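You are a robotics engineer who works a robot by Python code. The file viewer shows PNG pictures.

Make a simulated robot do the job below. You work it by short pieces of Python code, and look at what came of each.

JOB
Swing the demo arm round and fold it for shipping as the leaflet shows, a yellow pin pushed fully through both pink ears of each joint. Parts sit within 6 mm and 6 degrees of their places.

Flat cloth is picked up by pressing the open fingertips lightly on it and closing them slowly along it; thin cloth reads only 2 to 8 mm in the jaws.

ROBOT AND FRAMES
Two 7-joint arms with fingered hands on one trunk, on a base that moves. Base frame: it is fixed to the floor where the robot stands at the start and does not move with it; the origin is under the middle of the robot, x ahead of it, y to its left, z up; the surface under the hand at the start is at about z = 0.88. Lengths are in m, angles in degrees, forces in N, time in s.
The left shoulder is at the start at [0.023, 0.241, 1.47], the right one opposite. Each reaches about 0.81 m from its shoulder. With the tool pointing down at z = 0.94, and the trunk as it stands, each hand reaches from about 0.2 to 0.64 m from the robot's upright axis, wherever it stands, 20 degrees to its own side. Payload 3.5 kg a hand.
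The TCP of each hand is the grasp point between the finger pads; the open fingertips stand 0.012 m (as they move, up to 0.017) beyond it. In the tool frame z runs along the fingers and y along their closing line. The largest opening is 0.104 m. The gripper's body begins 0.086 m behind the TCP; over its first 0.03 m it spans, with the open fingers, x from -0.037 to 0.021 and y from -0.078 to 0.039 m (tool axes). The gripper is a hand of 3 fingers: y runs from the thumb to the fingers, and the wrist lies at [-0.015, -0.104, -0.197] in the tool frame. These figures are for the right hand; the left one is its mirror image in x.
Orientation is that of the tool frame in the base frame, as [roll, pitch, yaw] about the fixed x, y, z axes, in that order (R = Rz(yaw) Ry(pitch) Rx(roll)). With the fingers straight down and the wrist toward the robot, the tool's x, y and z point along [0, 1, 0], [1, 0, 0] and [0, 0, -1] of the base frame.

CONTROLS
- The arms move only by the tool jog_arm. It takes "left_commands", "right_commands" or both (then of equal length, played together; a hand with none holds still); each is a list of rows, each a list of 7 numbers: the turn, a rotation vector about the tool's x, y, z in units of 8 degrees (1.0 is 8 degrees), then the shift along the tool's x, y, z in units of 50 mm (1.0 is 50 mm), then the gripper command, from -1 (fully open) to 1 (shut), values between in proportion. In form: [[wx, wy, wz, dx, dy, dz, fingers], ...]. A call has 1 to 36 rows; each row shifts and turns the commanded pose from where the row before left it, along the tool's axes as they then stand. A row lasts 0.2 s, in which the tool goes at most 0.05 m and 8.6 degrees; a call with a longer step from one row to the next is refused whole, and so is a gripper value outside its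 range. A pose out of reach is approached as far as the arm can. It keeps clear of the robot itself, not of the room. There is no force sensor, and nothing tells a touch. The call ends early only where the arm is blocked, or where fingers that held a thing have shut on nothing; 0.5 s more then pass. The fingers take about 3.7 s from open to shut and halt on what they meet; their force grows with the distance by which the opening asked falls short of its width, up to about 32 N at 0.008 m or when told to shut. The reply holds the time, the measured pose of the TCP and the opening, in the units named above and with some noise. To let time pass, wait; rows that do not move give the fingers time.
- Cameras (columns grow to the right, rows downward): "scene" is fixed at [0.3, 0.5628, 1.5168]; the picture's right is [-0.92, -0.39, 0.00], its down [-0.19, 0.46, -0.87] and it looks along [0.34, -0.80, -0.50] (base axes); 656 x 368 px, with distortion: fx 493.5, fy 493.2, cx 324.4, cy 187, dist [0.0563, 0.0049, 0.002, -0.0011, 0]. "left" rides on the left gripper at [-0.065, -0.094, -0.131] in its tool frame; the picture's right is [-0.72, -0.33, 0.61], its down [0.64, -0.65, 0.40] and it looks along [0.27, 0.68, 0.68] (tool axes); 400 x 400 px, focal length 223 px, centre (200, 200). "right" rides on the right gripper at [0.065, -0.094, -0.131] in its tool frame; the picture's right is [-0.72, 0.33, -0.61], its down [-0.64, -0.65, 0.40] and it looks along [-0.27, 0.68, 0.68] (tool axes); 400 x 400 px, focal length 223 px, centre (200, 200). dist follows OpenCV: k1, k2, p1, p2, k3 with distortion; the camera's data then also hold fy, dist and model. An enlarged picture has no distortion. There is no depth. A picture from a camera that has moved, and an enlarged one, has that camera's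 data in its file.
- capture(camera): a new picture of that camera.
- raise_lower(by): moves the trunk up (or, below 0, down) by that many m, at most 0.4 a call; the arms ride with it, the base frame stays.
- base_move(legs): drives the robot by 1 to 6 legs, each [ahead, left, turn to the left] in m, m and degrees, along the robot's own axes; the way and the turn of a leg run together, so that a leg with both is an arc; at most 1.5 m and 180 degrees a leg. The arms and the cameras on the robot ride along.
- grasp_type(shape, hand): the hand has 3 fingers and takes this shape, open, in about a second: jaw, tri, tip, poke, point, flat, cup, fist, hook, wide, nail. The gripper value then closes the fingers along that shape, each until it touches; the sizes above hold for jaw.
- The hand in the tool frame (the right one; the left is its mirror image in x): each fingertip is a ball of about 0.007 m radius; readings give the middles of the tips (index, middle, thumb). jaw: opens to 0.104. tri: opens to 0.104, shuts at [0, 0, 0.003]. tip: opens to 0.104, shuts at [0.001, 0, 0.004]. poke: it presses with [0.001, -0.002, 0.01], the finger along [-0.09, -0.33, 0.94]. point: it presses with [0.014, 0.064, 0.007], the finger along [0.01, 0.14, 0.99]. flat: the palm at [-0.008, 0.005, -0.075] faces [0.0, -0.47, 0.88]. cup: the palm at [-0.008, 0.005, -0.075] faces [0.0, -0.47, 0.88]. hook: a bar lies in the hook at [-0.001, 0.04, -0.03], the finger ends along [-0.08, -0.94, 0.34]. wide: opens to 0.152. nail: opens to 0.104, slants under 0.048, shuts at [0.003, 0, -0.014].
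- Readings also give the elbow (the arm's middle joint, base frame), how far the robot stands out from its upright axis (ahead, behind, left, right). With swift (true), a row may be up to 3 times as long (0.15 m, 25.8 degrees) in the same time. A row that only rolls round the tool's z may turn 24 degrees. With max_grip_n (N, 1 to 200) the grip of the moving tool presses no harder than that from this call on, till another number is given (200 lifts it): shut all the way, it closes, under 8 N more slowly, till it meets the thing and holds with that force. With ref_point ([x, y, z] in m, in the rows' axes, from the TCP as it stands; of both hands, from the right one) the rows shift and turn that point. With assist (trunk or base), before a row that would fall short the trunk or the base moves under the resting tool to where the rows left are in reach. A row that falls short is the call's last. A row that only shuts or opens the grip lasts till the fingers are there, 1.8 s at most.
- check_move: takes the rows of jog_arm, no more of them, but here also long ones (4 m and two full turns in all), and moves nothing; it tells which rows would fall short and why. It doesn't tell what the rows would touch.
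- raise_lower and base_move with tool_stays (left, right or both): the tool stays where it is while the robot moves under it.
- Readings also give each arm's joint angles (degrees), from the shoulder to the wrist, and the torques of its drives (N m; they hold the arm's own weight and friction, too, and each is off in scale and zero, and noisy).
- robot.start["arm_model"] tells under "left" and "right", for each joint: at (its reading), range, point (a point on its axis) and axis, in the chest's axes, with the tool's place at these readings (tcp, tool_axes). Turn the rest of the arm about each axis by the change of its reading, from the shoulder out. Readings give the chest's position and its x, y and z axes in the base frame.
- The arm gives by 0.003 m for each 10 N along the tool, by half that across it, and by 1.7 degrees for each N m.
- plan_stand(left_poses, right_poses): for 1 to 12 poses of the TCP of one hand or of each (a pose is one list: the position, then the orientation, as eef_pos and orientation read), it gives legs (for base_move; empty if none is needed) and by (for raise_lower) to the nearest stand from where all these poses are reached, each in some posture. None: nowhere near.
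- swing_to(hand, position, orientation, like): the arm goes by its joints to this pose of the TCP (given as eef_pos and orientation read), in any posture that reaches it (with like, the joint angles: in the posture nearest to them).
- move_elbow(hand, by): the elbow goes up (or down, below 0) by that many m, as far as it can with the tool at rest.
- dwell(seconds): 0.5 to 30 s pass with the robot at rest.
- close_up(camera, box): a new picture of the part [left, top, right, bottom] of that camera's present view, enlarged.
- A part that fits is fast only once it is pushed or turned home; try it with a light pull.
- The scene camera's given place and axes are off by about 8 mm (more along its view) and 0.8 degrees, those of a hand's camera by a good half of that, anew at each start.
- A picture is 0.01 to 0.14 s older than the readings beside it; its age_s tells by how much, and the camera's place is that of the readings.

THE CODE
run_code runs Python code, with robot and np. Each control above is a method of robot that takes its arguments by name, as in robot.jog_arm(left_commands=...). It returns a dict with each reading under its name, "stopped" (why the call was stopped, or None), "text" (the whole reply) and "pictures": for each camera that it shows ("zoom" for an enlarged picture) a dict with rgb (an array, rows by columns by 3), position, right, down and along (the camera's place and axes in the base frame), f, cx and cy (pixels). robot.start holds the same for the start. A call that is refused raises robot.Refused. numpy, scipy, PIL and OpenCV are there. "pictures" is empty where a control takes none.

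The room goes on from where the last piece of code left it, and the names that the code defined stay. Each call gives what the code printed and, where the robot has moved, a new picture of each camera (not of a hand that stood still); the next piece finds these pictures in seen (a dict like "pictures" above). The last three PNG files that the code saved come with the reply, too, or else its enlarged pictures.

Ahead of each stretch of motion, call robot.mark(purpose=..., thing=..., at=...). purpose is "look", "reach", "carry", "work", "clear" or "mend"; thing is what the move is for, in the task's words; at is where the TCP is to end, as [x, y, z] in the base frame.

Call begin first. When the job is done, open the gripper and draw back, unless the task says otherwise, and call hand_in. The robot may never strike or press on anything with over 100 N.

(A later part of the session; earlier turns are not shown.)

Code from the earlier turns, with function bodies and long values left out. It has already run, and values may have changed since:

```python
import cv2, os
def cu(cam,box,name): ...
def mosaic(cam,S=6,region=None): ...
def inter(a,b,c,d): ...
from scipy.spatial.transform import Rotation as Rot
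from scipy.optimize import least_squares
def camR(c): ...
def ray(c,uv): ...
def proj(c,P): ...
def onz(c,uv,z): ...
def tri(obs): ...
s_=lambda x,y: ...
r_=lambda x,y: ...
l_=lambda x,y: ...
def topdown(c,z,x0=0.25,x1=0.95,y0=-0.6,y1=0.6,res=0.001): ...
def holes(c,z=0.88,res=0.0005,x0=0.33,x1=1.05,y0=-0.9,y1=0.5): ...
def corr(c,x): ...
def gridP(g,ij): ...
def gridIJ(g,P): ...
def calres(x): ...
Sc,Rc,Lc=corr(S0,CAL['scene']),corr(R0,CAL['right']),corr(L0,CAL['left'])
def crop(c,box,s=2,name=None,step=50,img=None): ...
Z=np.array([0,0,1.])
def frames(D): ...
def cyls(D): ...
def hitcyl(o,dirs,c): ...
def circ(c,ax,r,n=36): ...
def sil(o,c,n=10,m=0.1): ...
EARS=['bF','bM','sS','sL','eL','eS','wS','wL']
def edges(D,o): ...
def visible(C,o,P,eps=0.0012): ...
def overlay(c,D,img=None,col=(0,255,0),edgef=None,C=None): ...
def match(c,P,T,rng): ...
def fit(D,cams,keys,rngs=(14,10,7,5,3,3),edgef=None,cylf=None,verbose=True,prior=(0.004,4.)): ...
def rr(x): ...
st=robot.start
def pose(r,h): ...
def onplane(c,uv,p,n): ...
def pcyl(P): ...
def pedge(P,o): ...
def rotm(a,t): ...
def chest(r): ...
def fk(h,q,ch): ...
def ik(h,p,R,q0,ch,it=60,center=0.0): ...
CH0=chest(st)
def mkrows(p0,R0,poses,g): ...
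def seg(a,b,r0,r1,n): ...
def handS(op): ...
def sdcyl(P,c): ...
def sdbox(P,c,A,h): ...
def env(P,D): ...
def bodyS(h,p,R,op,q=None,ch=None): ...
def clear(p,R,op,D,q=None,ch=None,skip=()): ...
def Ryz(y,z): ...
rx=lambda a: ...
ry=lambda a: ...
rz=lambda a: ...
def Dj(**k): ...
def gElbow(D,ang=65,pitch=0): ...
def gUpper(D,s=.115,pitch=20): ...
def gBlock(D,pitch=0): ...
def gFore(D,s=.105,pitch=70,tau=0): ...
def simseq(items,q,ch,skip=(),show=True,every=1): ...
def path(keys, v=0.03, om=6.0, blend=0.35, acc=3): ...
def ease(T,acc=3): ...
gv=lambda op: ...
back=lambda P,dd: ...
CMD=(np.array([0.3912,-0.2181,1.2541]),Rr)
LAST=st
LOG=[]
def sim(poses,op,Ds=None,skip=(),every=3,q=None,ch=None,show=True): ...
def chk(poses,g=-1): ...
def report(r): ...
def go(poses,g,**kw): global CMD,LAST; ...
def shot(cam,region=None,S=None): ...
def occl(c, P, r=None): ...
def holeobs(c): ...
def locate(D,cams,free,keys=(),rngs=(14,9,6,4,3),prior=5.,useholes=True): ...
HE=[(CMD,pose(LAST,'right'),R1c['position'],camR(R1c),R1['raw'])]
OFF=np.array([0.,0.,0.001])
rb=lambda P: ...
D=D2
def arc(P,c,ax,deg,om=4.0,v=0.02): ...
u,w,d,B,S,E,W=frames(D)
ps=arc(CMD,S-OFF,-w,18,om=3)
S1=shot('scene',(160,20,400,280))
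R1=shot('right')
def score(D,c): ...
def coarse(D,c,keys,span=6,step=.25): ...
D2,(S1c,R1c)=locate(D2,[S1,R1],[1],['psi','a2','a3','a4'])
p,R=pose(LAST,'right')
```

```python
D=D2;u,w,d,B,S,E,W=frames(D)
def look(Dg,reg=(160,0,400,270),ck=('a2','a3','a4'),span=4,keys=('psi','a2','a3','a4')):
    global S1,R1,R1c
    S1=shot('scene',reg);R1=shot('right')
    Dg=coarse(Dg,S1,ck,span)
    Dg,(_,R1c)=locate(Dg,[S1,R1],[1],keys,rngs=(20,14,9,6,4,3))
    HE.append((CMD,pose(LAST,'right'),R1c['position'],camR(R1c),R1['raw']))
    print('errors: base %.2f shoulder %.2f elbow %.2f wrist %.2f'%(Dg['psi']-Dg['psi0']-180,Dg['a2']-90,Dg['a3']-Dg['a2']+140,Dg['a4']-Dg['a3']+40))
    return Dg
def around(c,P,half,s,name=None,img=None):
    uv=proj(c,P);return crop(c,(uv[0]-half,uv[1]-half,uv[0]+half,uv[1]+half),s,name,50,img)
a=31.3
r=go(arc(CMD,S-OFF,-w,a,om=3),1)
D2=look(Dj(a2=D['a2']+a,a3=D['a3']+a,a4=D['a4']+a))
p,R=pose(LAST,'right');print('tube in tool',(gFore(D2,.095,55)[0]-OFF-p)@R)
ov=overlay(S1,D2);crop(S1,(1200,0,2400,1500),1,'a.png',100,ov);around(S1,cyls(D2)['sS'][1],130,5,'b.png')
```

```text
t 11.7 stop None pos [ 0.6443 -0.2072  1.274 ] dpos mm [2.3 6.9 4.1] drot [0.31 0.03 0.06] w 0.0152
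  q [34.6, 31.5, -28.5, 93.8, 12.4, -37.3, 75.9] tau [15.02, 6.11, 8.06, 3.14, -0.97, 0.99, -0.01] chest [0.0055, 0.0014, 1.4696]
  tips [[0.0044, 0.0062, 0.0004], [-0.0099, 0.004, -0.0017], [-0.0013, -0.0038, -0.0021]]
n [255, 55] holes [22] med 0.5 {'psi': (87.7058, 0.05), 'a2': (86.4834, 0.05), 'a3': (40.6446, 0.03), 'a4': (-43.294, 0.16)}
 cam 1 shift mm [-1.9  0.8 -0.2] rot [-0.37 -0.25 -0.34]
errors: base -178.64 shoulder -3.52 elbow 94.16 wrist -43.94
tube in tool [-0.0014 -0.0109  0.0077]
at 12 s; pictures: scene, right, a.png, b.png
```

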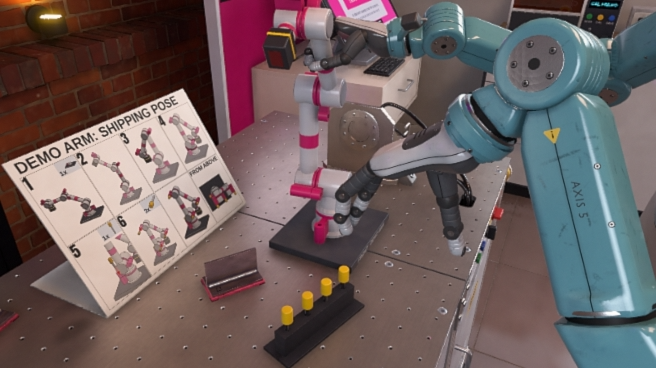

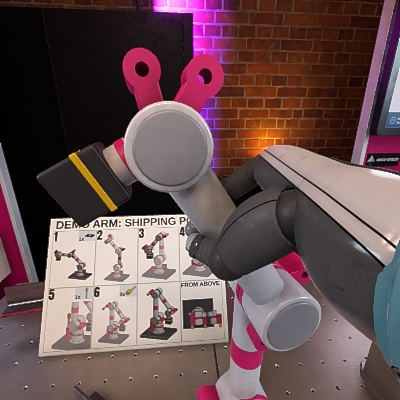

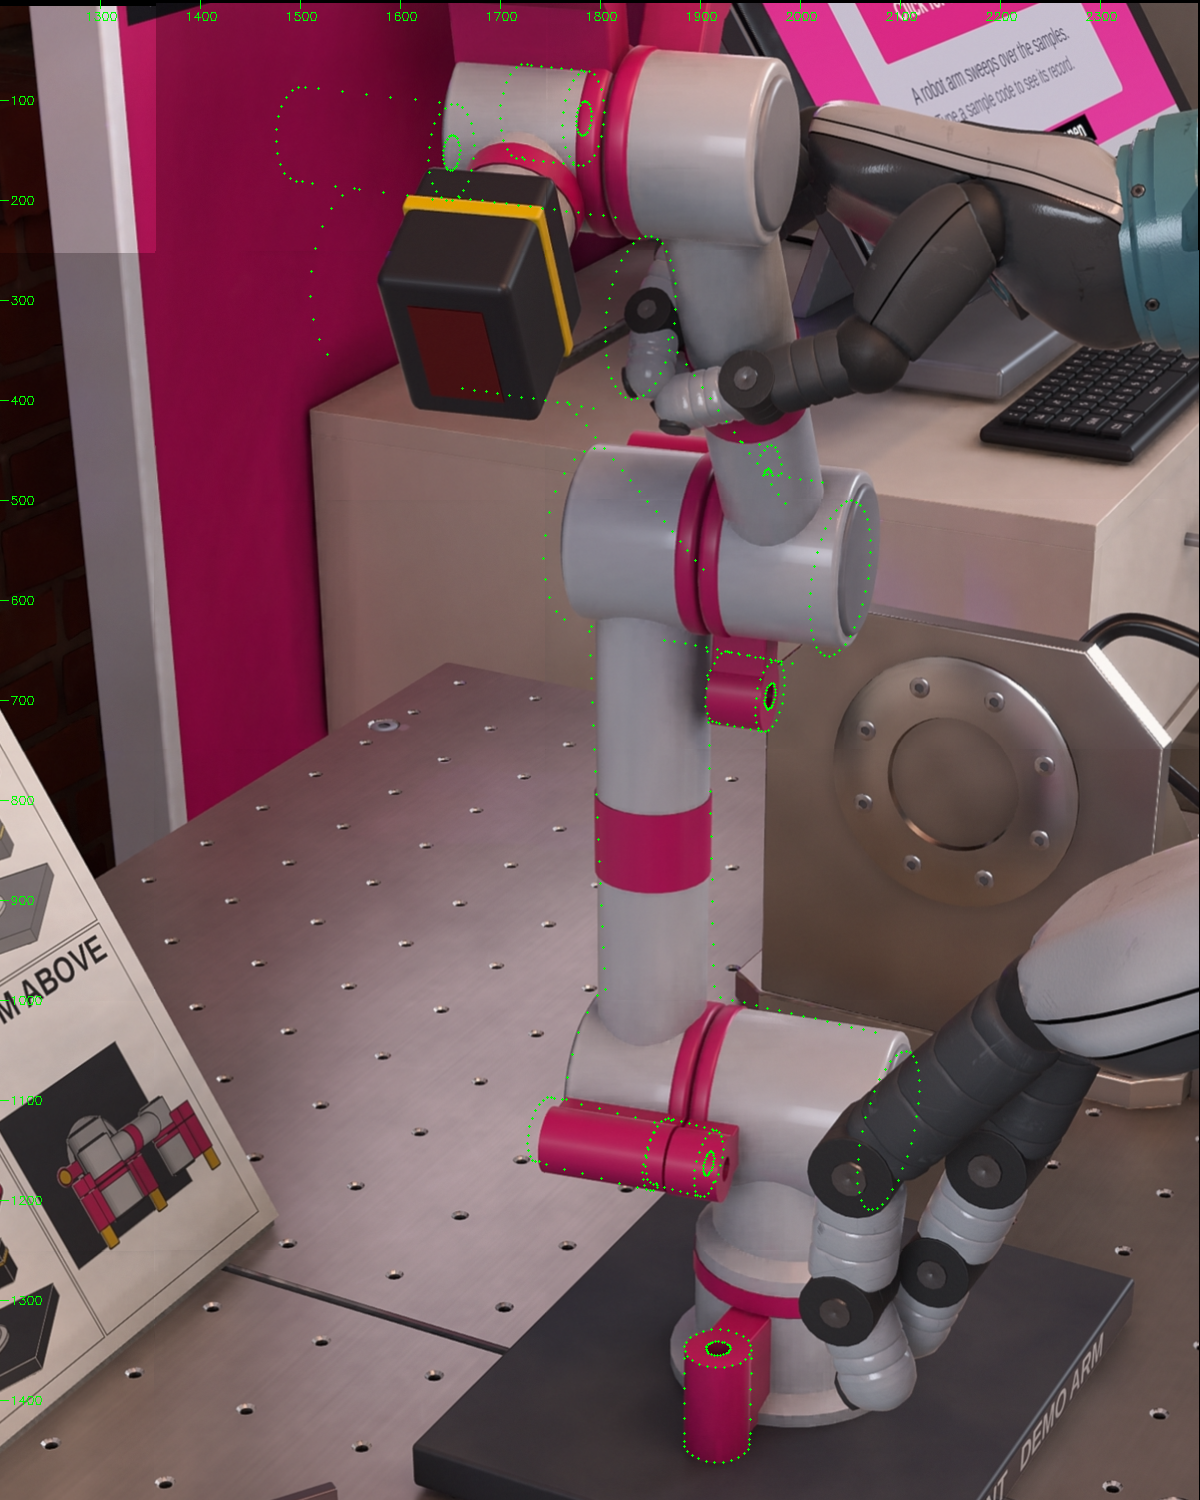

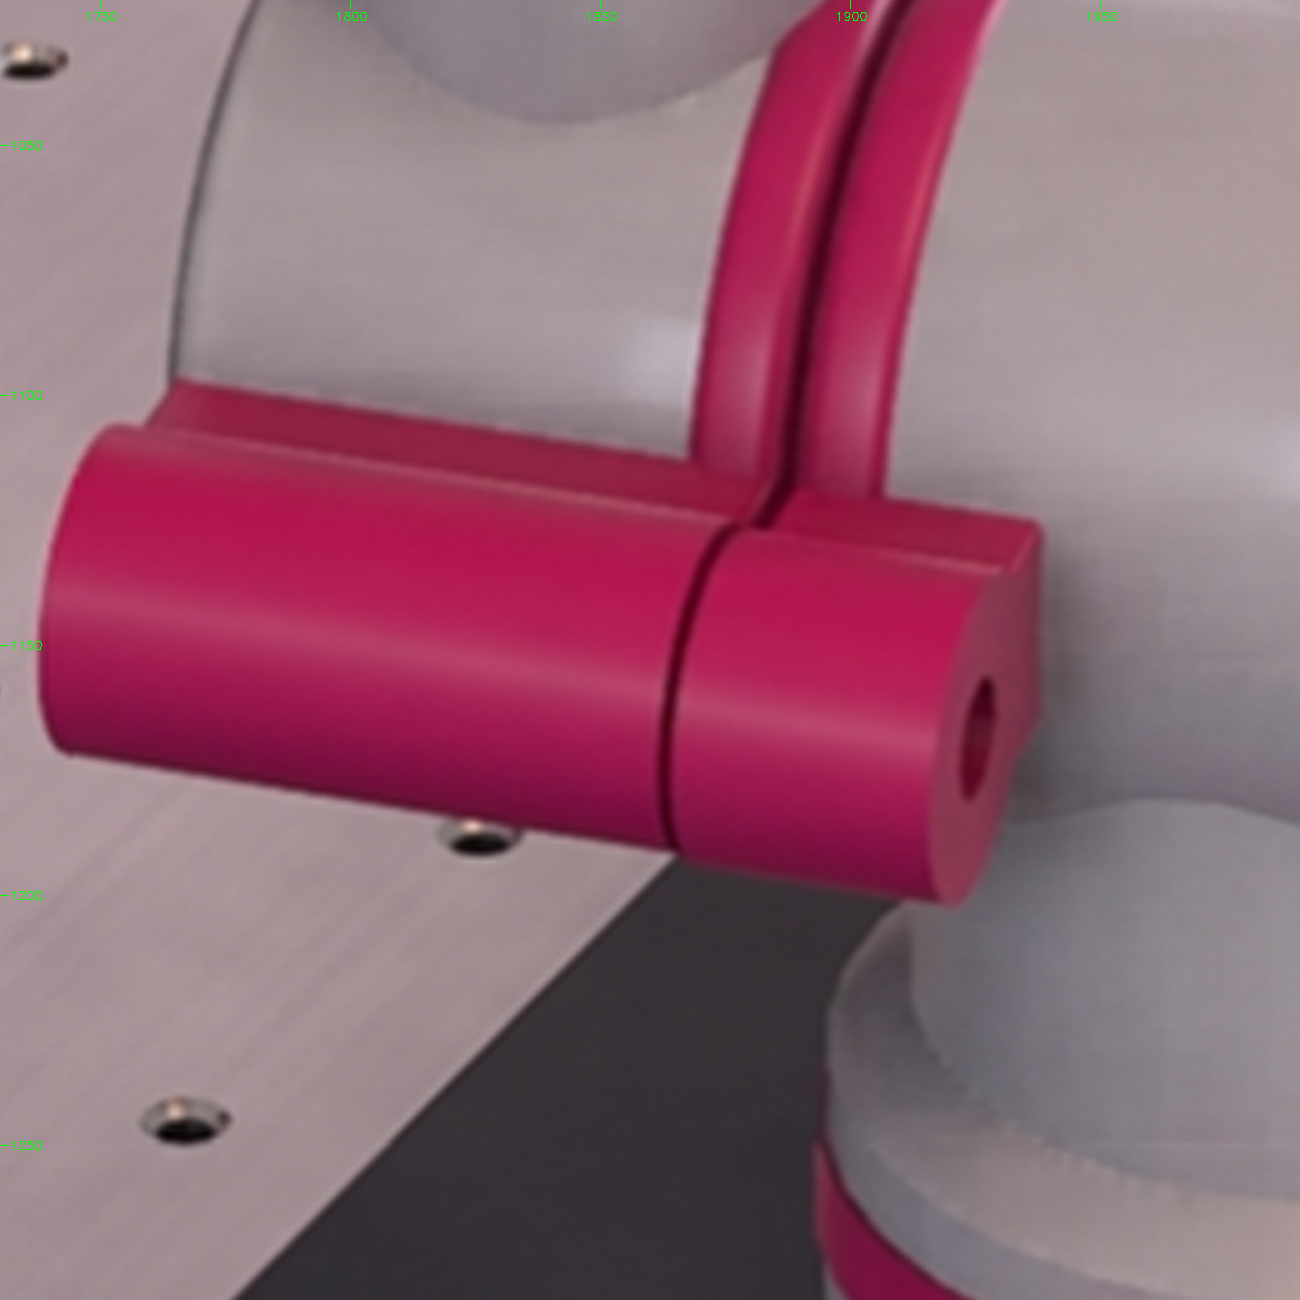

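```python
best=max((Dj(psi=ps_,a2=a2,a3=a3,a4=a3-85) for ps_ in np.arange(90,98,1.) for a2 in (89,90,91) for a3 in np.arange(48,66,1.)),key=lambda x:score(x,S1))
D2,(_,R1c)=locate(best,[S1,R1],[1],['psi','a2','a3','a4'],rngs=(20,14,9,6,4,3))
HE[-1]=(CMD,pose(LAST,'right'),R1c['position'],camR(R1c),R1['raw'])
p,R=pose(LAST,'right');print('tube in tool',(gFore(D2,.095,55)[0]-OFF-p)@R, frames(D2)[2](D2['a3'])@R)
ov=overlay(S1,D2);crop(S1,(1200,0,2400,1500),1,'a.png',100,ov);crop(R1,(100,100,1400,1600),1,'b.png',100,overlay(R1c,D2))
# rough gravity model from free poses, for a force estimate
def gravY(h,q,ch):
    p,R,P,Ax=fk(h,q,ch);pts=[(P[1]*.5+P[3]*.5,3),(P[3],3),(P[3]*.5+P[5]*.5,5),(P[5],5),(P[5]+Ax[6]*(0.1 if h=='right' else -0.1),6)]
    return np.array([[(Ax[j]@np.cross(c-P[j],Z*9.81) if j<n else 0) for c,n in pts] for j in range(7)])
from scipy.optimize import nnls
FREE=[st,LOG[0][1]]
def gfit():
    global GM
    Y=np.vstack([gravY('right',r['right_joint angles'],chest(r)) for r in FREE]);t=np.concatenate([r['right_joint torques'] for r in FREE]);GM=nnls(Y,t)[0];return (Y@GM-t).reshape(-1,7)
print(gfit(),GM)
def force(r):
    q=r['right_joint angles'];p,R,P,Ax=fk('right',q,chest(r));t=np.array(r['right_joint torques'])-gravY('right',q,chest(r))@GM
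    wt=1/np.array([1,1,.6,.6,.2,.2,.1]);J=np.cross(Ax,p-P);return np.linalg.lstsq(J*wt[:,None],t*wt,rcond=None)[0].round(1),t.round(2)
for c,r in LOG:print(force(r))
```

```text
n [415, 178] holes [22] med 0.55 {'psi': (96.075, 0.04), 'a2': (90.7255, 0.03), 'a3': (57.2738, 0.03), 'a4': (-19.7832, 0.16)}
 cam 1 shift mm [-1.4 -3.4  1.7] rot [-0.15 -0.09 -0.19]
tube in tool [-0.0134  0.0053 -0.0268] [ 0.9692  0.0495 -0.2413]
[[-0.0705  1.0061 -0.5749  0.7635  0.0947 -0.29    0.    ]
 [-0.4625  0.185  -0.4132  1.2443  0.2335 -0.28   -0.04  ]] [5.6319 0.     0.     1.306  0.5104]
(array([ 6.6,  0.8, -2.2]), array([ 0.46, -0.18,  0.41, -1.24, -0.23,  0.28,  0.04]))
(array([ 6.8,  3.2, -0.6]), array([ 1.85, -2.45, -0.07,  0.03, -0.4 ,  0.97, -0.01]))
(array([10.1,  1.1,  8.9]), array([ 7.57, -1.74,  3.25,  2.92, -1.74,  1.72,  0.14]))
(array([ 5.4, -4.1,  3.8]), array([ 2.46,  2.27,  3.7 , -0.8 , -0.82,  0.57, -0.01]))
at 12 s; pictures: a.png, b.png
```

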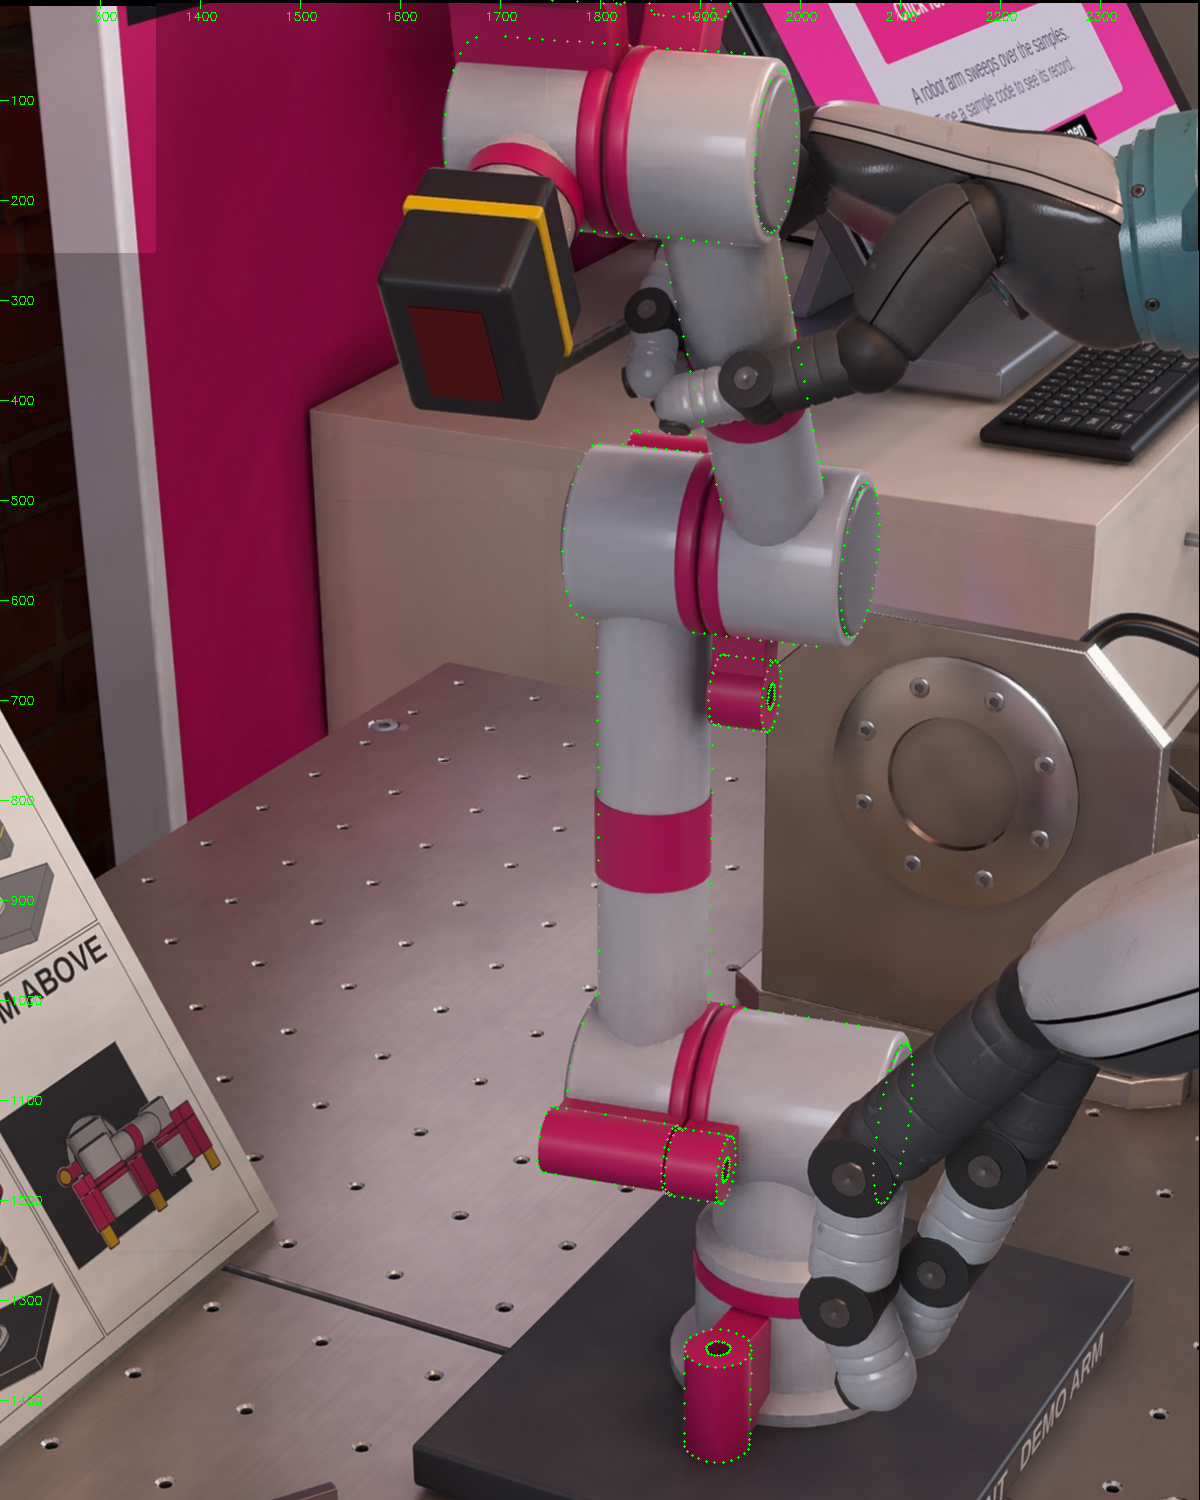

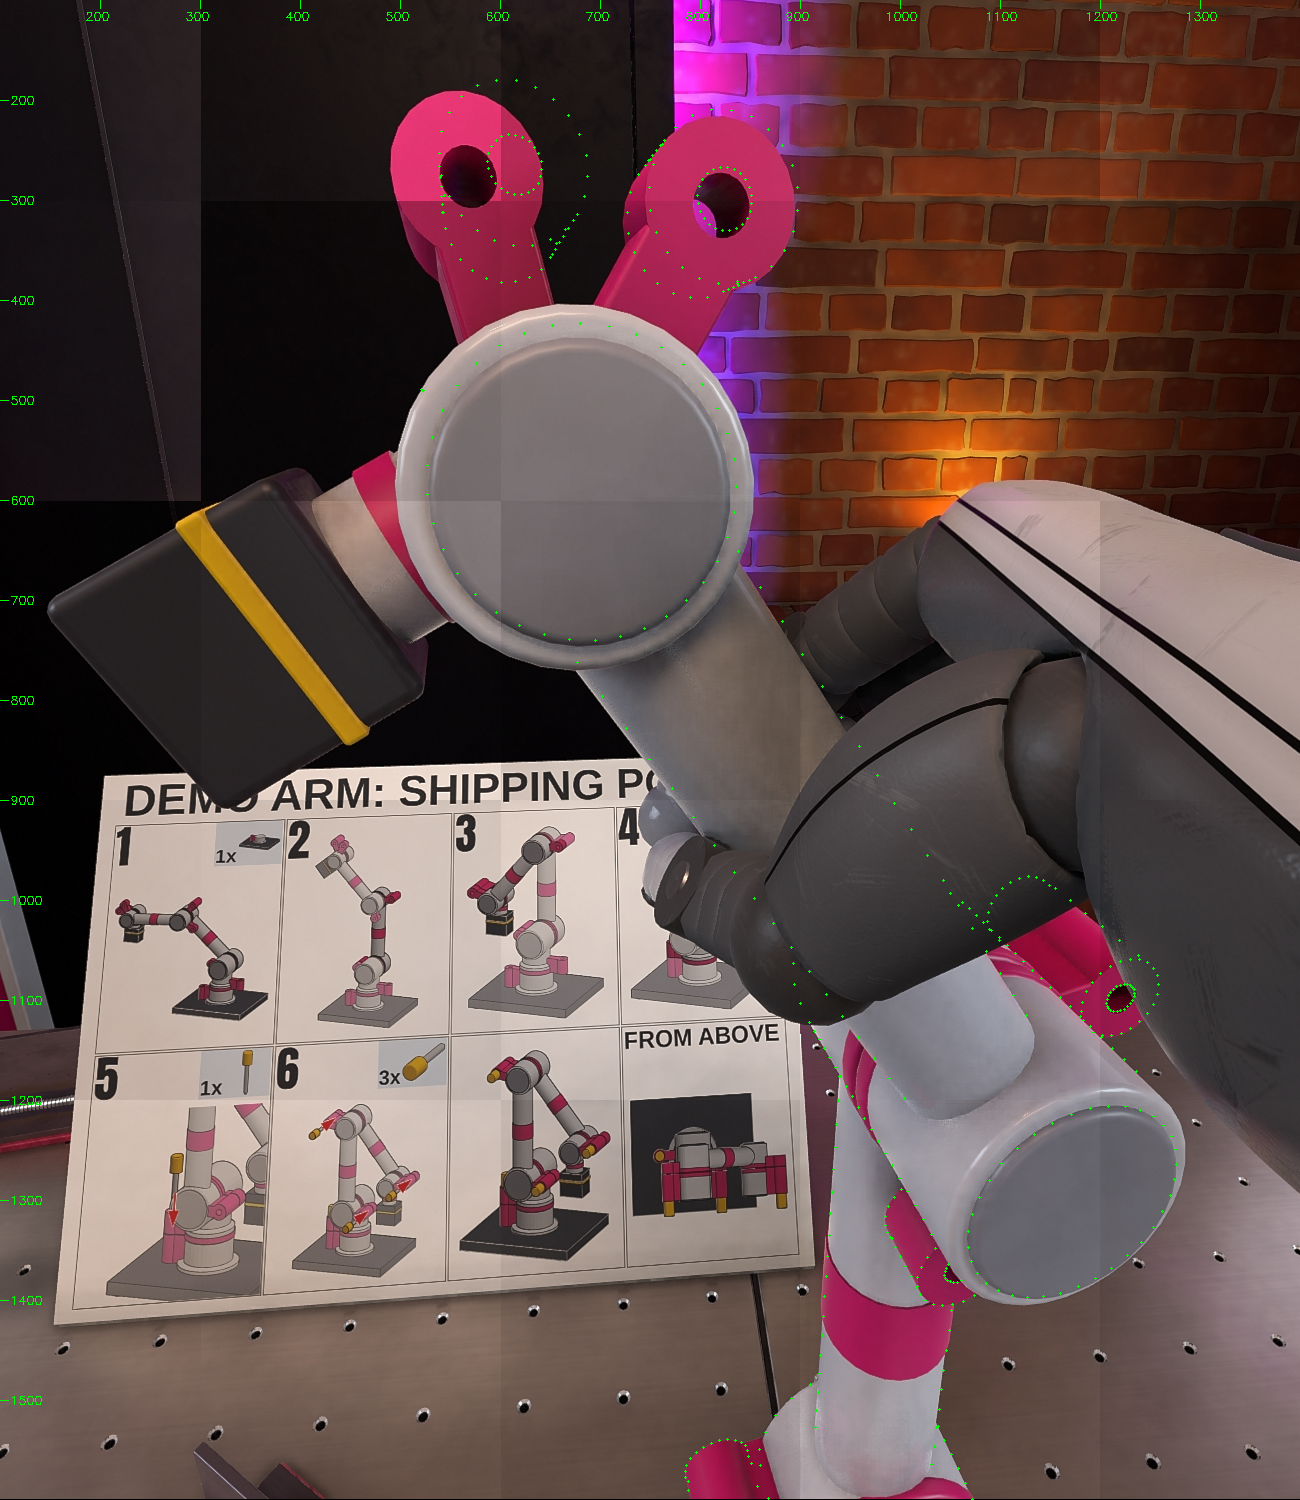

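```python
for c,r in LOG: print(r['robot x, y, heading'],r['chest position'],r['chest axes'],r['left_eef_pos'],((fk('right',r['right_joint angles'],CH0)[0]-c[0])*1000).round(1),((fk('right',r['right_joint angles'],chest(r))[0]-c[0])*1000).round(1))
print(robot.check_move(right_commands=[[0,0,0,0,0,0,1]])['text'])
p,R=pose(LAST,'right');print([(p+R@np.array(t)).round(4) for t in LAST['right_fingertips']],[(CMD[0]+CMD[1]@np.array(t)).round(4) for t in LAST['right_fingertips']])
def carc(c,e1,e2,r,a0,a1,n):
    t=np.radians(np.linspace(a0,a1,n))[:,None];return c+r*(np.cos(t)*e1+np.sin(t)*e2),-np.sin(t)*e1+np.cos(t)*e2
def edges(D,o):
    C=cyls(D);u,w,d,B,S,E,W=frames(D);out=[]
    for n in EARS:
        a,b,r=C[n];ax=(b-a)/np.linalg.norm(b-a);e1=a-{'b':B,'s':S,'e':E,'w':W}[n[0]];e1-=(e1@ax)*ax;e1/=np.linalg.norm(e1);e2=np.cross(ax,e1)
        out+=[carc(a,e1,e2,r,-125,125,22),carc(b,e1,e2,r,-125,125,22),carc(a,e1,e2,D['rh'],0,345,24),carc(b,e1,e2,D['rh'],0,345,24),sil(o,C[n],12)]
    for n in 'SEWUF': out.append(sil(o,C[n],20))
    for c,k in((S,'s'),(E,'e'),(W,'w')):
        out.append(circ(c+w*(D['w'+k+'0']-.0017),w,D['R'+k]-.0004,24))
        out.append(circ(c+w*(D['w'+k+'2']+.001),w,D['R'+k]-.0004,24))
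    return np.vstack([p for p,t in out]),np.vstack([t for p,t in out])
D2['a4']=D2['a3']-85
D2,(_,R1c)=locate(D2,[S1,R1c],[1],['psi','a2','a3','a4'],rngs=(30,20,14,9,6,4,3))
HE[-1]=(CMD,pose(LAST,'right'),R1c['position'],camR(R1c),R1['raw'])
crop(R1,(100,100,1400,1600),1,'b.png',100,overlay(R1c,D2))
```

```text
[0.0004, -0.0001, -0.0] [0.003, -0.0008, 1.4699] [[1.0, 0.0, -0.0096], [0.0, 1.0, 0.0001], [0.0096, -0.0001, 1.0]] [0.3918, 0.1209, 1.209] [0.1 0.2 0. ] [0.1 0.2 0.3]
[0.0004, -0.0002, -0.0] [0.0027, -0.0012, 1.4699] [[1.0, -0.0002, -0.0098], [0.0002, 1.0, 0.0004], [0.0098, -0.0004, 1.0]] [0.3927, 0.1189, 1.2086] [ 0.  -1.8 -1.2] [-0.3 -2.3 -1.1]
[0.0004, -0.0001, -0.0] [0.0047, -0.001, 1.4692] [[0.9999, -0.0001, -0.0107], [0.0001, 1.0, 0.0], [0.0107, 0.0, 0.9999]] [0.3934, 0.1195, 1.2091] [ 0.8 -0.4 -1.3] [ 2.1 -0.8 -2.5]
[0.0004, -0.0001, -0.0] [0.0055, 0.0014, 1.4696] [[0.9999, 0.0001, -0.0108], [-0.0001, 1.0, -0.0008], [0.0108, 0.0008, 0.9999]] [0.3932, 0.122, 1.2073] [0.6 4.6 4.1] [2.8 6.6 3.5]
every row is in reach
right fingertips at the last pose, as now bent (base frame): [[0.648, -0.212, 1.276], [0.645, -0.223, 1.266], [0.639, -0.213, 1.269]]
[array([ 0.6497, -0.2067,  1.2793]), array([ 0.6459, -0.217 ,  1.2697]), array([ 0.6399, -0.2075,  1.2728])] [array([ 0.6474, -0.2135,  1.2752]), array([ 0.6436, -0.2239,  1.2656]), array([ 0.6376, -0.2144,  1.2687])]
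n [423, 272] holes [22] med 0.5 {'psi': (96.1495, 0.03), 'a2': (90.7601, 0.03), 'a3': (57.034, 0.02), 'a4': (-28.2946, 0.08)}
 cam 1 shift mm [-0.1  0.1  0.6] rot [-0.    0.03 -0.03]
at 12 s; pictures: scene, b.png
```

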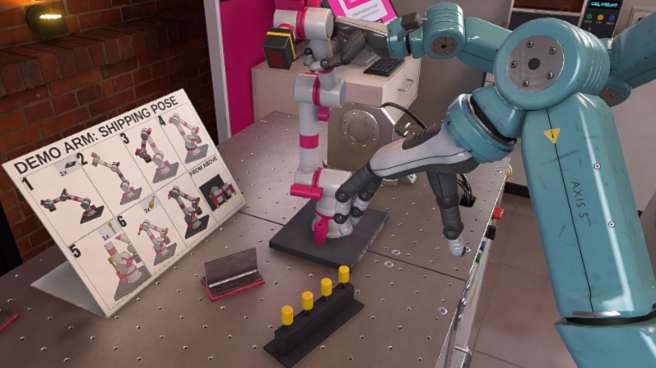

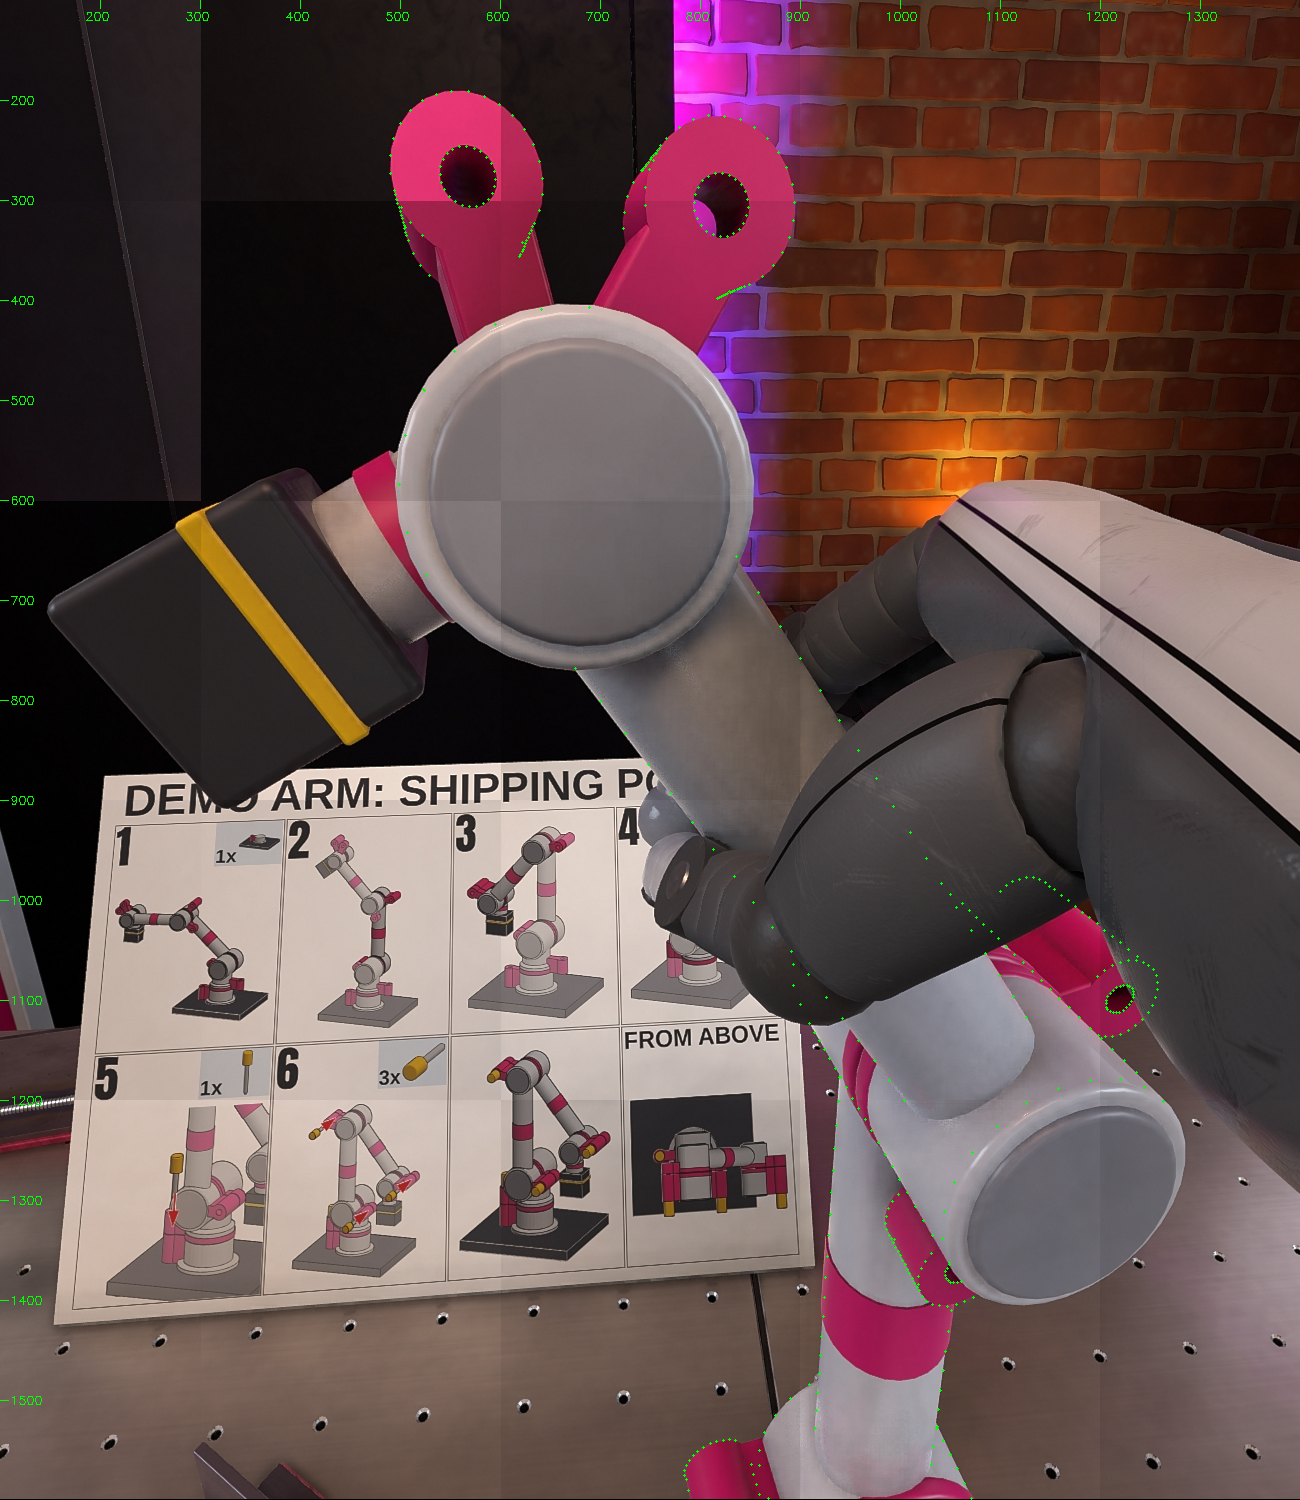

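```python
import ast
def getcmd():
    T=np.array(LAST['right_fingertips']);A=[];Bm=[];rs=np.random.RandomState(0)
    for i in range(12):
        dv=rs.uniform(-.5,.5,3)*(1 if i<8 else .02)
        r=robot.check_move(right_commands=[[0,0,0,*map(float,dv/.05),0]])
        A+=list(T+dv);Bm+=list(np.array(r['right fingertips at the last pose, as now bent (base frame)']))
    A,Bm=np.array(A),np.array(Bm);Rr_,e=Rot.align_vectors(Bm-Bm.mean(0),A-A.mean(0));R=Rr_.as_matrix();return Bm.mean(0)-R@A.mean(0),R
c2=getcmd();print((c2[0]-CMD[0])*1000,np.degrees(Rot.from_matrix(c2[1]@CMD[1].T).as_rotvec()));CMD=c2
D=D2;u,w,d,B,S,E,W=frames(D)
pm=fk('right',LAST['right_joint angles'],chest(LAST))[0]
dl=(CMD[0]-pm)@CMD[1]
ps=arc((pm,CMD[1]),E-OFF,-w,-42,om=4)
ps=[(p+R@dl*max(0,1-(i+1)/3),R) for i,(p,R) in enumerate(ps)]
sim(ps,0.01,[Dj(a3=D['a3']-42*s,a4=D['a4']-42*s) for s in ease(42/4)],('F',),show=False);chk(ps,1)
robot.mark(purpose='work',thing='demo arm elbow (fold)',at=ps[-1][0].tolist())
r=go(ps,1);print(force(r))
D2=look(Dj(a3=D['a3']-38,a4=D['a4']-38),ck=('psi','a3','psi','a3','a4'),span=9)
p,R=pose(LAST,'right');print('tube in tool',(gFore(D2,.095,55)[0]-OFF-p)@R, frames(D2)[2](D2['a3'])@R)
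ov=overlay(S1,D2);crop(S1,(1200,100,2400,1500),1,'a.png',100,ov)
```

```text
[0.8609 1.2009 0.2073] [0.0368 0.0197 0.0167]
rows 14 worst (0.0188, 'W', 'idx') ikerr 0.0
every row is in reach
t 15.0 stop None pos [ 0.6419 -0.1789  1.2086] dpos mm [0.1 0.9 4.2] drot [ 0.13 -0.21 -0.22] w 0.0044
  q [35.9, 25.0, -42.1, 90.0, -19.6, -45.0, 63.6] tau [10.54, 2.64, 4.52, 2.05, -0.35, -0.12, -0.2] chest [0.0038, -0.0004, 1.471]
  tips [[0.0065, 0.0041, 0.0021], [-0.01, 0.003, 0.0], [-0.0001, -0.0023, 0.0]]
(array([ 4.2, -1.3, -3.5]), array([-2.22,  0.83,  0.28, -2.05, -0.05, -0.36, -0.2 ]))
n [469, 149] holes [12] med 0.51 {'psi': (99.3441, 0.01), 'a2': (90.3297, 0.04), 'a3': (18.2079, 0.02), 'a4': (-66.7855, 0.07)}
 cam 1 shift mm [1.6 2.2 1.1] rot [-1.25  0.74 -0.11]
errors: base -167.00 shoulder 0.33 elbow 67.88 wrist -44.99
tube in tool [-0.014   0.0017 -0.031 ] [ 0.9474  0.044  -0.3169]
at 15 s; pictures: scene, right, a.png
```

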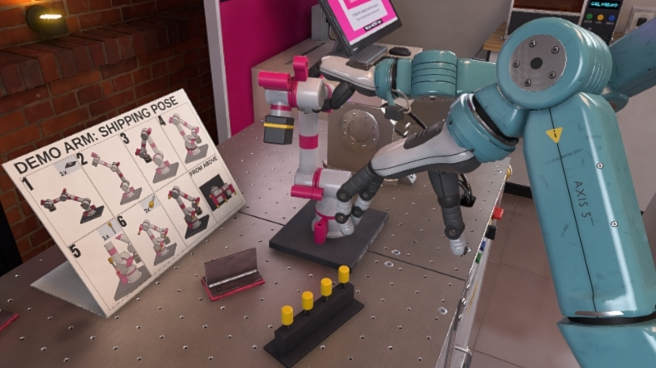

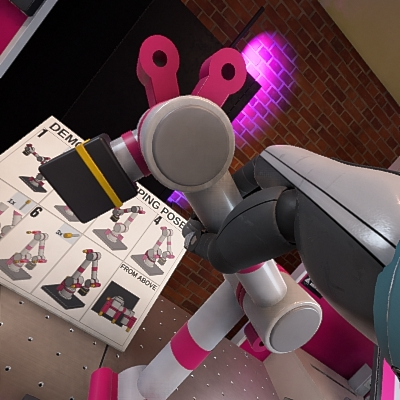

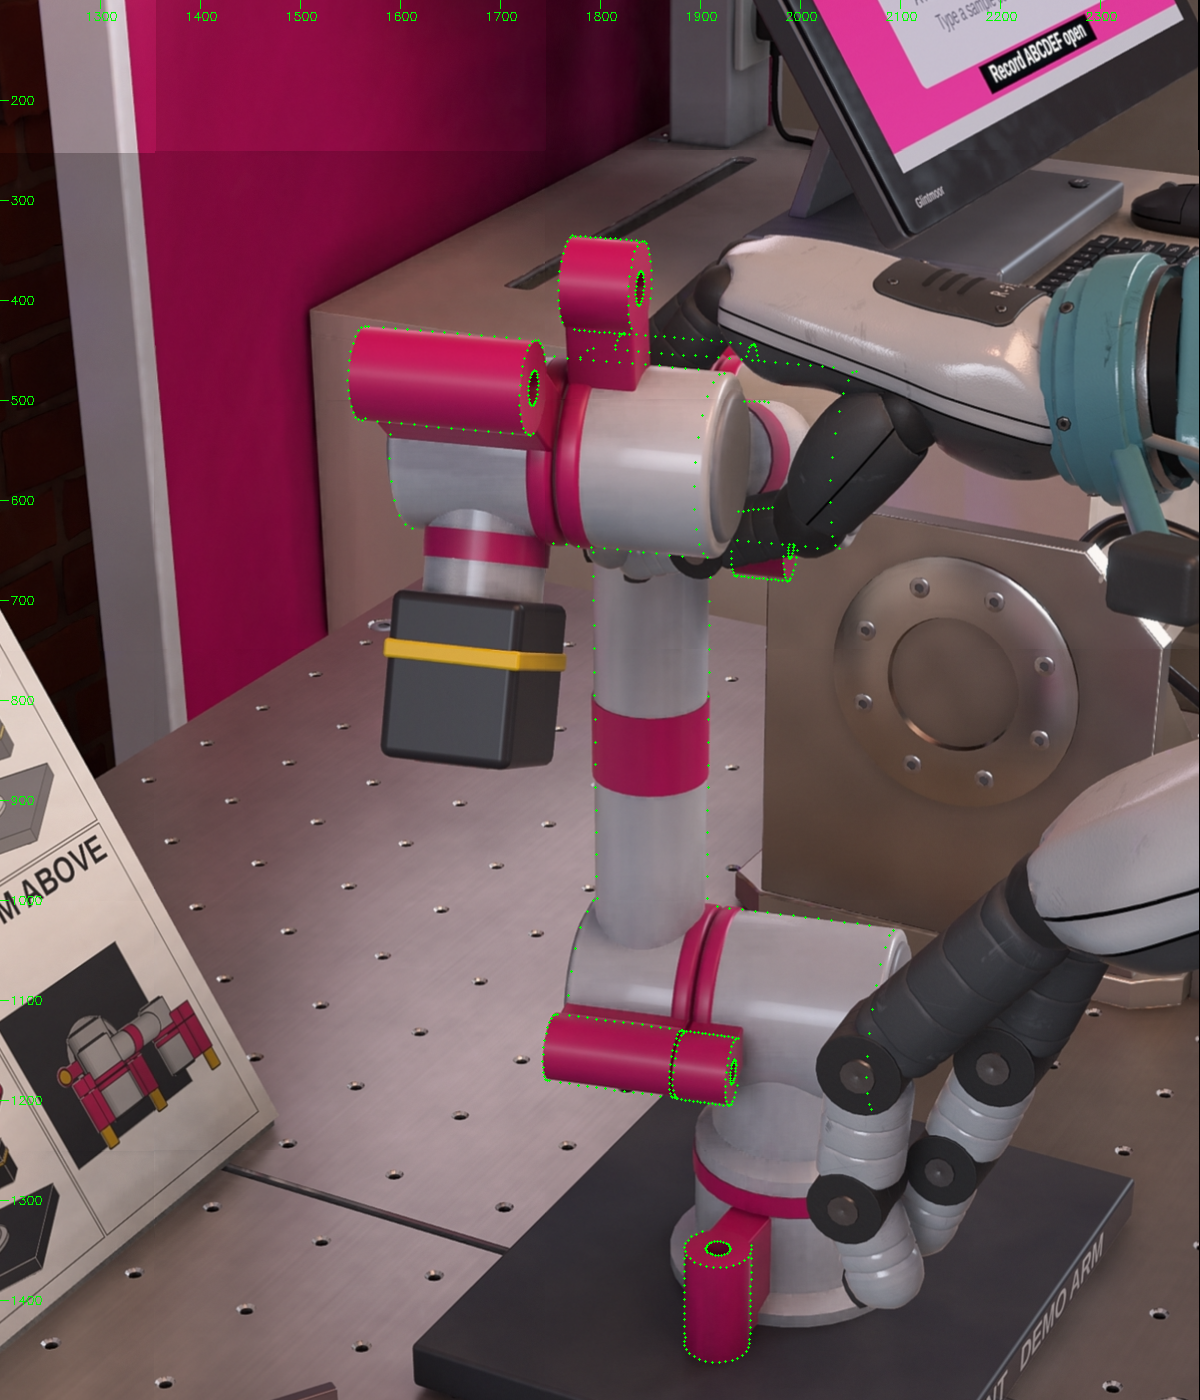

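```python
def hp(r):
    p,R=fk('right',r['right_joint angles'],chest(r))[:2];U_,_,V_=np.linalg.svd(R);return p,U_@V_
HE2=[(st,Rc['position'],camR(Rc)),(LOG[0][1],HE[0][2],HE[0][3]),(LOG[3][1],HE[1][2],HE[1][3])]
t_nom=np.array([.065,-.094,-.131]);R_nom=hp(st)[1].T@camR(Rc)
def hefit():
    global XT,XR,OFF,WR
    def res(x):
        o=[]
        for r,cp,cR in HE2:
            p,R=hp(r);o+=[(p+x[6:9]+R@(t_nom+x[:3])-cp)/.0006,Rot.from_matrix(Rot.from_rotvec(x[9:12]).as_matrix()@R@R_nom@Rot.from_rotvec(x[3:6]).as_matrix()@cR.T).as_rotvec()/.0015]
        return np.concatenate(o+[x[:3]/.004,x[3:6]/.01,x[6:9]/.002,x[9:12]/.003])
    s=least_squares(res,np.zeros(12),x_scale=.001);x=s.x
    XT=t_nom+x[:3];XR=R_nom@Rot.from_rotvec(x[3:6]).as_matrix();OFF=x[6:9];WR=Rot.from_rotvec(x[9:12]).as_matrix()
    print('XT',XT,'OFF',OFF*1000,'WR',np.degrees(x[9:12]));return s.fun[:-12].reshape(-1,6).round(1)
print(hefit())
def rshot(region=None,S=4):
    c=shot('right',region,S);return setcam(c)
def setcam(c):
    c=dict(c);p,R=hp(LAST);c['position']=p+OFF+R@XT;c['right'],c['down'],c['along']=(WR@R@XR).T;return c
def look(Dg,reg=(200,20,420,270),ck=('a2','a3','a4'),span=4,keys=('psi','a2','a3','a4'),new=True,store=True):
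    global S1,R1,R1c
    if new: S1=shot('scene',reg);R1=shot('right')
    Dg=coarse(Dg,S1,ck,span)
    if ck: Dg,_=locate(Dg,[S1],[],keys,rngs=(9,6,4),prior=1.)
    Dg,(_,R1c)=locate(Dg,[S1,setcam(R1)],[1],keys,rngs=(14,9,6,4,3))
    if store: HE2.append(({k:v for k,v in LAST.items() if k!='pictures'},R1c['position'],camR(R1c)))
    print('errors: base %.2f shoulder %.2f elbow %.2f wrist %.2f'%(Dg['psi']-Dg['psi0']-180,Dg['a2']-90,Dg['a3']-Dg['a2']+140,Dg['a4']-Dg['a3']+40))
    return Dg
D2=look(D2,ck=(),new=False);print(hefit());D=D2
u,w,d,B,S,E,W=frames(D)
G2=gBlock(D,6)
ps=path([CMD,back(CMD,.075),(back(G2,.11)[0]-u*.03,G2[1]@rx(12)),back(G2,.085),back(G2,.035)],om=7)
q=sim(ps,.07,every=1);chk(ps)
Ds=[Dj(a4=a) for a in np.linspace(D['a4'],D['a3']-40,10)];p5=[gBlock(x,6) for x in Ds];q=sim(p5,.044,Ds,('blk',),q=q)
```

```text
XT [ 0.0642 -0.0966 -0.1359] OFF [-2.8906 -0.7139 -2.0352] WR [ 0.1192 -0.0002 -0.1276]
[[ 0.6 -1.2  0.1  0.2  0.5 -0.7]
 [-1.5  0.5 -0.1 -1.5 -1.   0.7]
 [ 1.4  0.9  0.3  1.   0.5  0.3]]
n [471, 309] holes [13] med 0.5 {'psi': (99.2226, 0.01), 'a2': (90.7947, 0.03), 'a3': (18.0689, 0.01), 'a4': (-67.0528, 0.05)}
 cam 1 shift mm [-0.3  0.1 -2.2] rot [-0.01  0.03 -0.08]
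errors: base -167.13 shoulder 0.79 elbow 67.27 wrist -45.12
XT [ 0.0649 -0.0979 -0.1365] OFF [-1.6717 -1.4027 -2.5861] WR [ 0.1498 -0.0151 -0.1462]
[[ 0.4 -1.2  0.1  0.1  0.6 -0.7]
 [-1.7  0.6 -1.6 -1.5 -0.9  0.3]
 [ 1.2  1.  -0.2  0.9  0.6  0.2]
 [ 0.3 -0.1  2.   0.1 -0.3  0.6]]
0 [ 0.637 -0.18   1.21 ] [ 35.  26. -42.  91. -19. -46.  63.] err 0.0 reach 0.446 (0.0099, 'F', 'idx')
1 [ 0.626 -0.18   1.222] [ 35.  27. -42.  96. -18. -49.  62.] err 0.0 reach 0.431 (0.0122, 'F', 'idx')
2 [ 0.609 -0.181  1.242] [ 34.  29. -42. 103. -15. -54.  60.] err 0.0 reach 0.408 (0.013, 'F', 'idx')
3 [ 0.594 -0.18   1.256] [ 34.  31. -42. 108. -15. -56.  59.] err 0.0 reach 0.389 (0.0177, 'F', 'idx')
4 [ 0.587 -0.176  1.254] [ 33.  32. -44. 109. -19. -55.  57.] err 0.0 reach 0.384 (0.0139, 'F', 'idx')
5 [ 0.583 -0.171  1.249] [ 32.  33. -46. 109. -24. -52.  56.] err 0.0 reach 0.384 (0.0064, 'F', 'idx')
6 [ 0.578 -0.167  1.243] [ 31.  34. -48. 109. -29. -49.  55.] err 0.0 reach 0.385 (-0.0029, 'W', 'idx')
7 [ 0.574 -0.162  1.238] [ 30.  35. -50. 108. -35. -47.  54.] err 0.0 reach 0.386 (-0.0117, 'W', 'idx')
8 [ 0.569 -0.158  1.232] [ 29.  35. -52. 108. -40. -44.  53.] err 0.0 reach 0.389 (-0.0067, 'W', 'mid')
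9 [ 0.565 -0.153  1.227] [ 29.  36. -53. 107. -46. -41.  52.] err 0.0 reach 0.392 (-0.0016, 'W', 'mid')
10 [ 0.56  -0.148  1.221] [ 28.  36. -55. 106. -51. -39.  51.] err 0.0 reach 0.395 (0.0036, 'W', 'mid')
11 [ 0.556 -0.144  1.216] [ 28.  37. -56. 105. -57. -36.  51.] err 0.0 reach 0.399 (0.009, 'W', 'mid')
12 [ 0.551 -0.139  1.211] [ 27.  38. -58. 104. -63. -34.  51.] err 0.0 reach 0.403 (0.0146, 'W', 'mid')
13 [ 0.547 -0.135  1.205] [ 27.  38. -59. 103. -69. -32.  51.] err 0.0 reach 0.408 (0.0226, 'W', 'mid')
14 [ 0.543 -0.129  1.2  ] [ 28.  39. -60. 101. -76. -30.  52.] err 0.0 reach 0.413 (0.0329, 'W', 'mid')
15 [ 0.55  -0.116  1.198] [ 30.  38. -62.  96. -91. -26.  65.] err 0.0 reach 0.43 (0.039, 'W', 'mid')
16 [ 0.564 -0.1    1.197] [  36.   37.  -68.   89. -106.  -28.   84.] err 0.0 reach 0.454 (0.0447, 'W', 'mid')
17 [ 0.588 -0.096  1.196] [  41.   34.  -72.   82. -110.  -30.   92.] err 0.0 reach 0.475 (0.0366, 'blk', 'mid')
18 [ 0.604 -0.095  1.195] [  44.   32.  -74.   77. -112.  -30.   96.] err 0.0 reach 0.489 (0.0233, 'blk', 'mid')
19 [ 0.611 -0.094  1.195] [  45.   31.  -74.   75. -113.  -31.   98.] err 0.0 reach 0.495 (0.0189, 'blk', 'mid')
rows 20 worst (-0.0117, 'W', 'idx') ikerr 0.0
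every row is in reach
0 [ 0.646 -0.092  1.194] [  50.   26.  -79.   63. -117.  -34.  108.] err 0.0 reach 0.524 (0.0098, 'tneck', 'mid')
3 [ 0.644 -0.077  1.203] [  48.   22.  -77.   61. -114.  -41.  116.] err 0.0 reach 0.53 (0.0098, 'tneck', 'mid')
6 [ 0.642 -0.065  1.215] [  47.   19.  -74.   59. -111.  -46.  123.] err 0.0 reach 0.533 (0.0098, 'tneck', 'mid')
9 [ 0.64  -0.056  1.231] [  45.   15.  -71.   59. -107.  -51.  129.] err 0.0 reach 0.533 (0.0098, 'tneck', 'mid')
rows 10 worst (0.0098, 'tneck', 'mid') ikerr 0.0
at 15 s; pictures: scene
```

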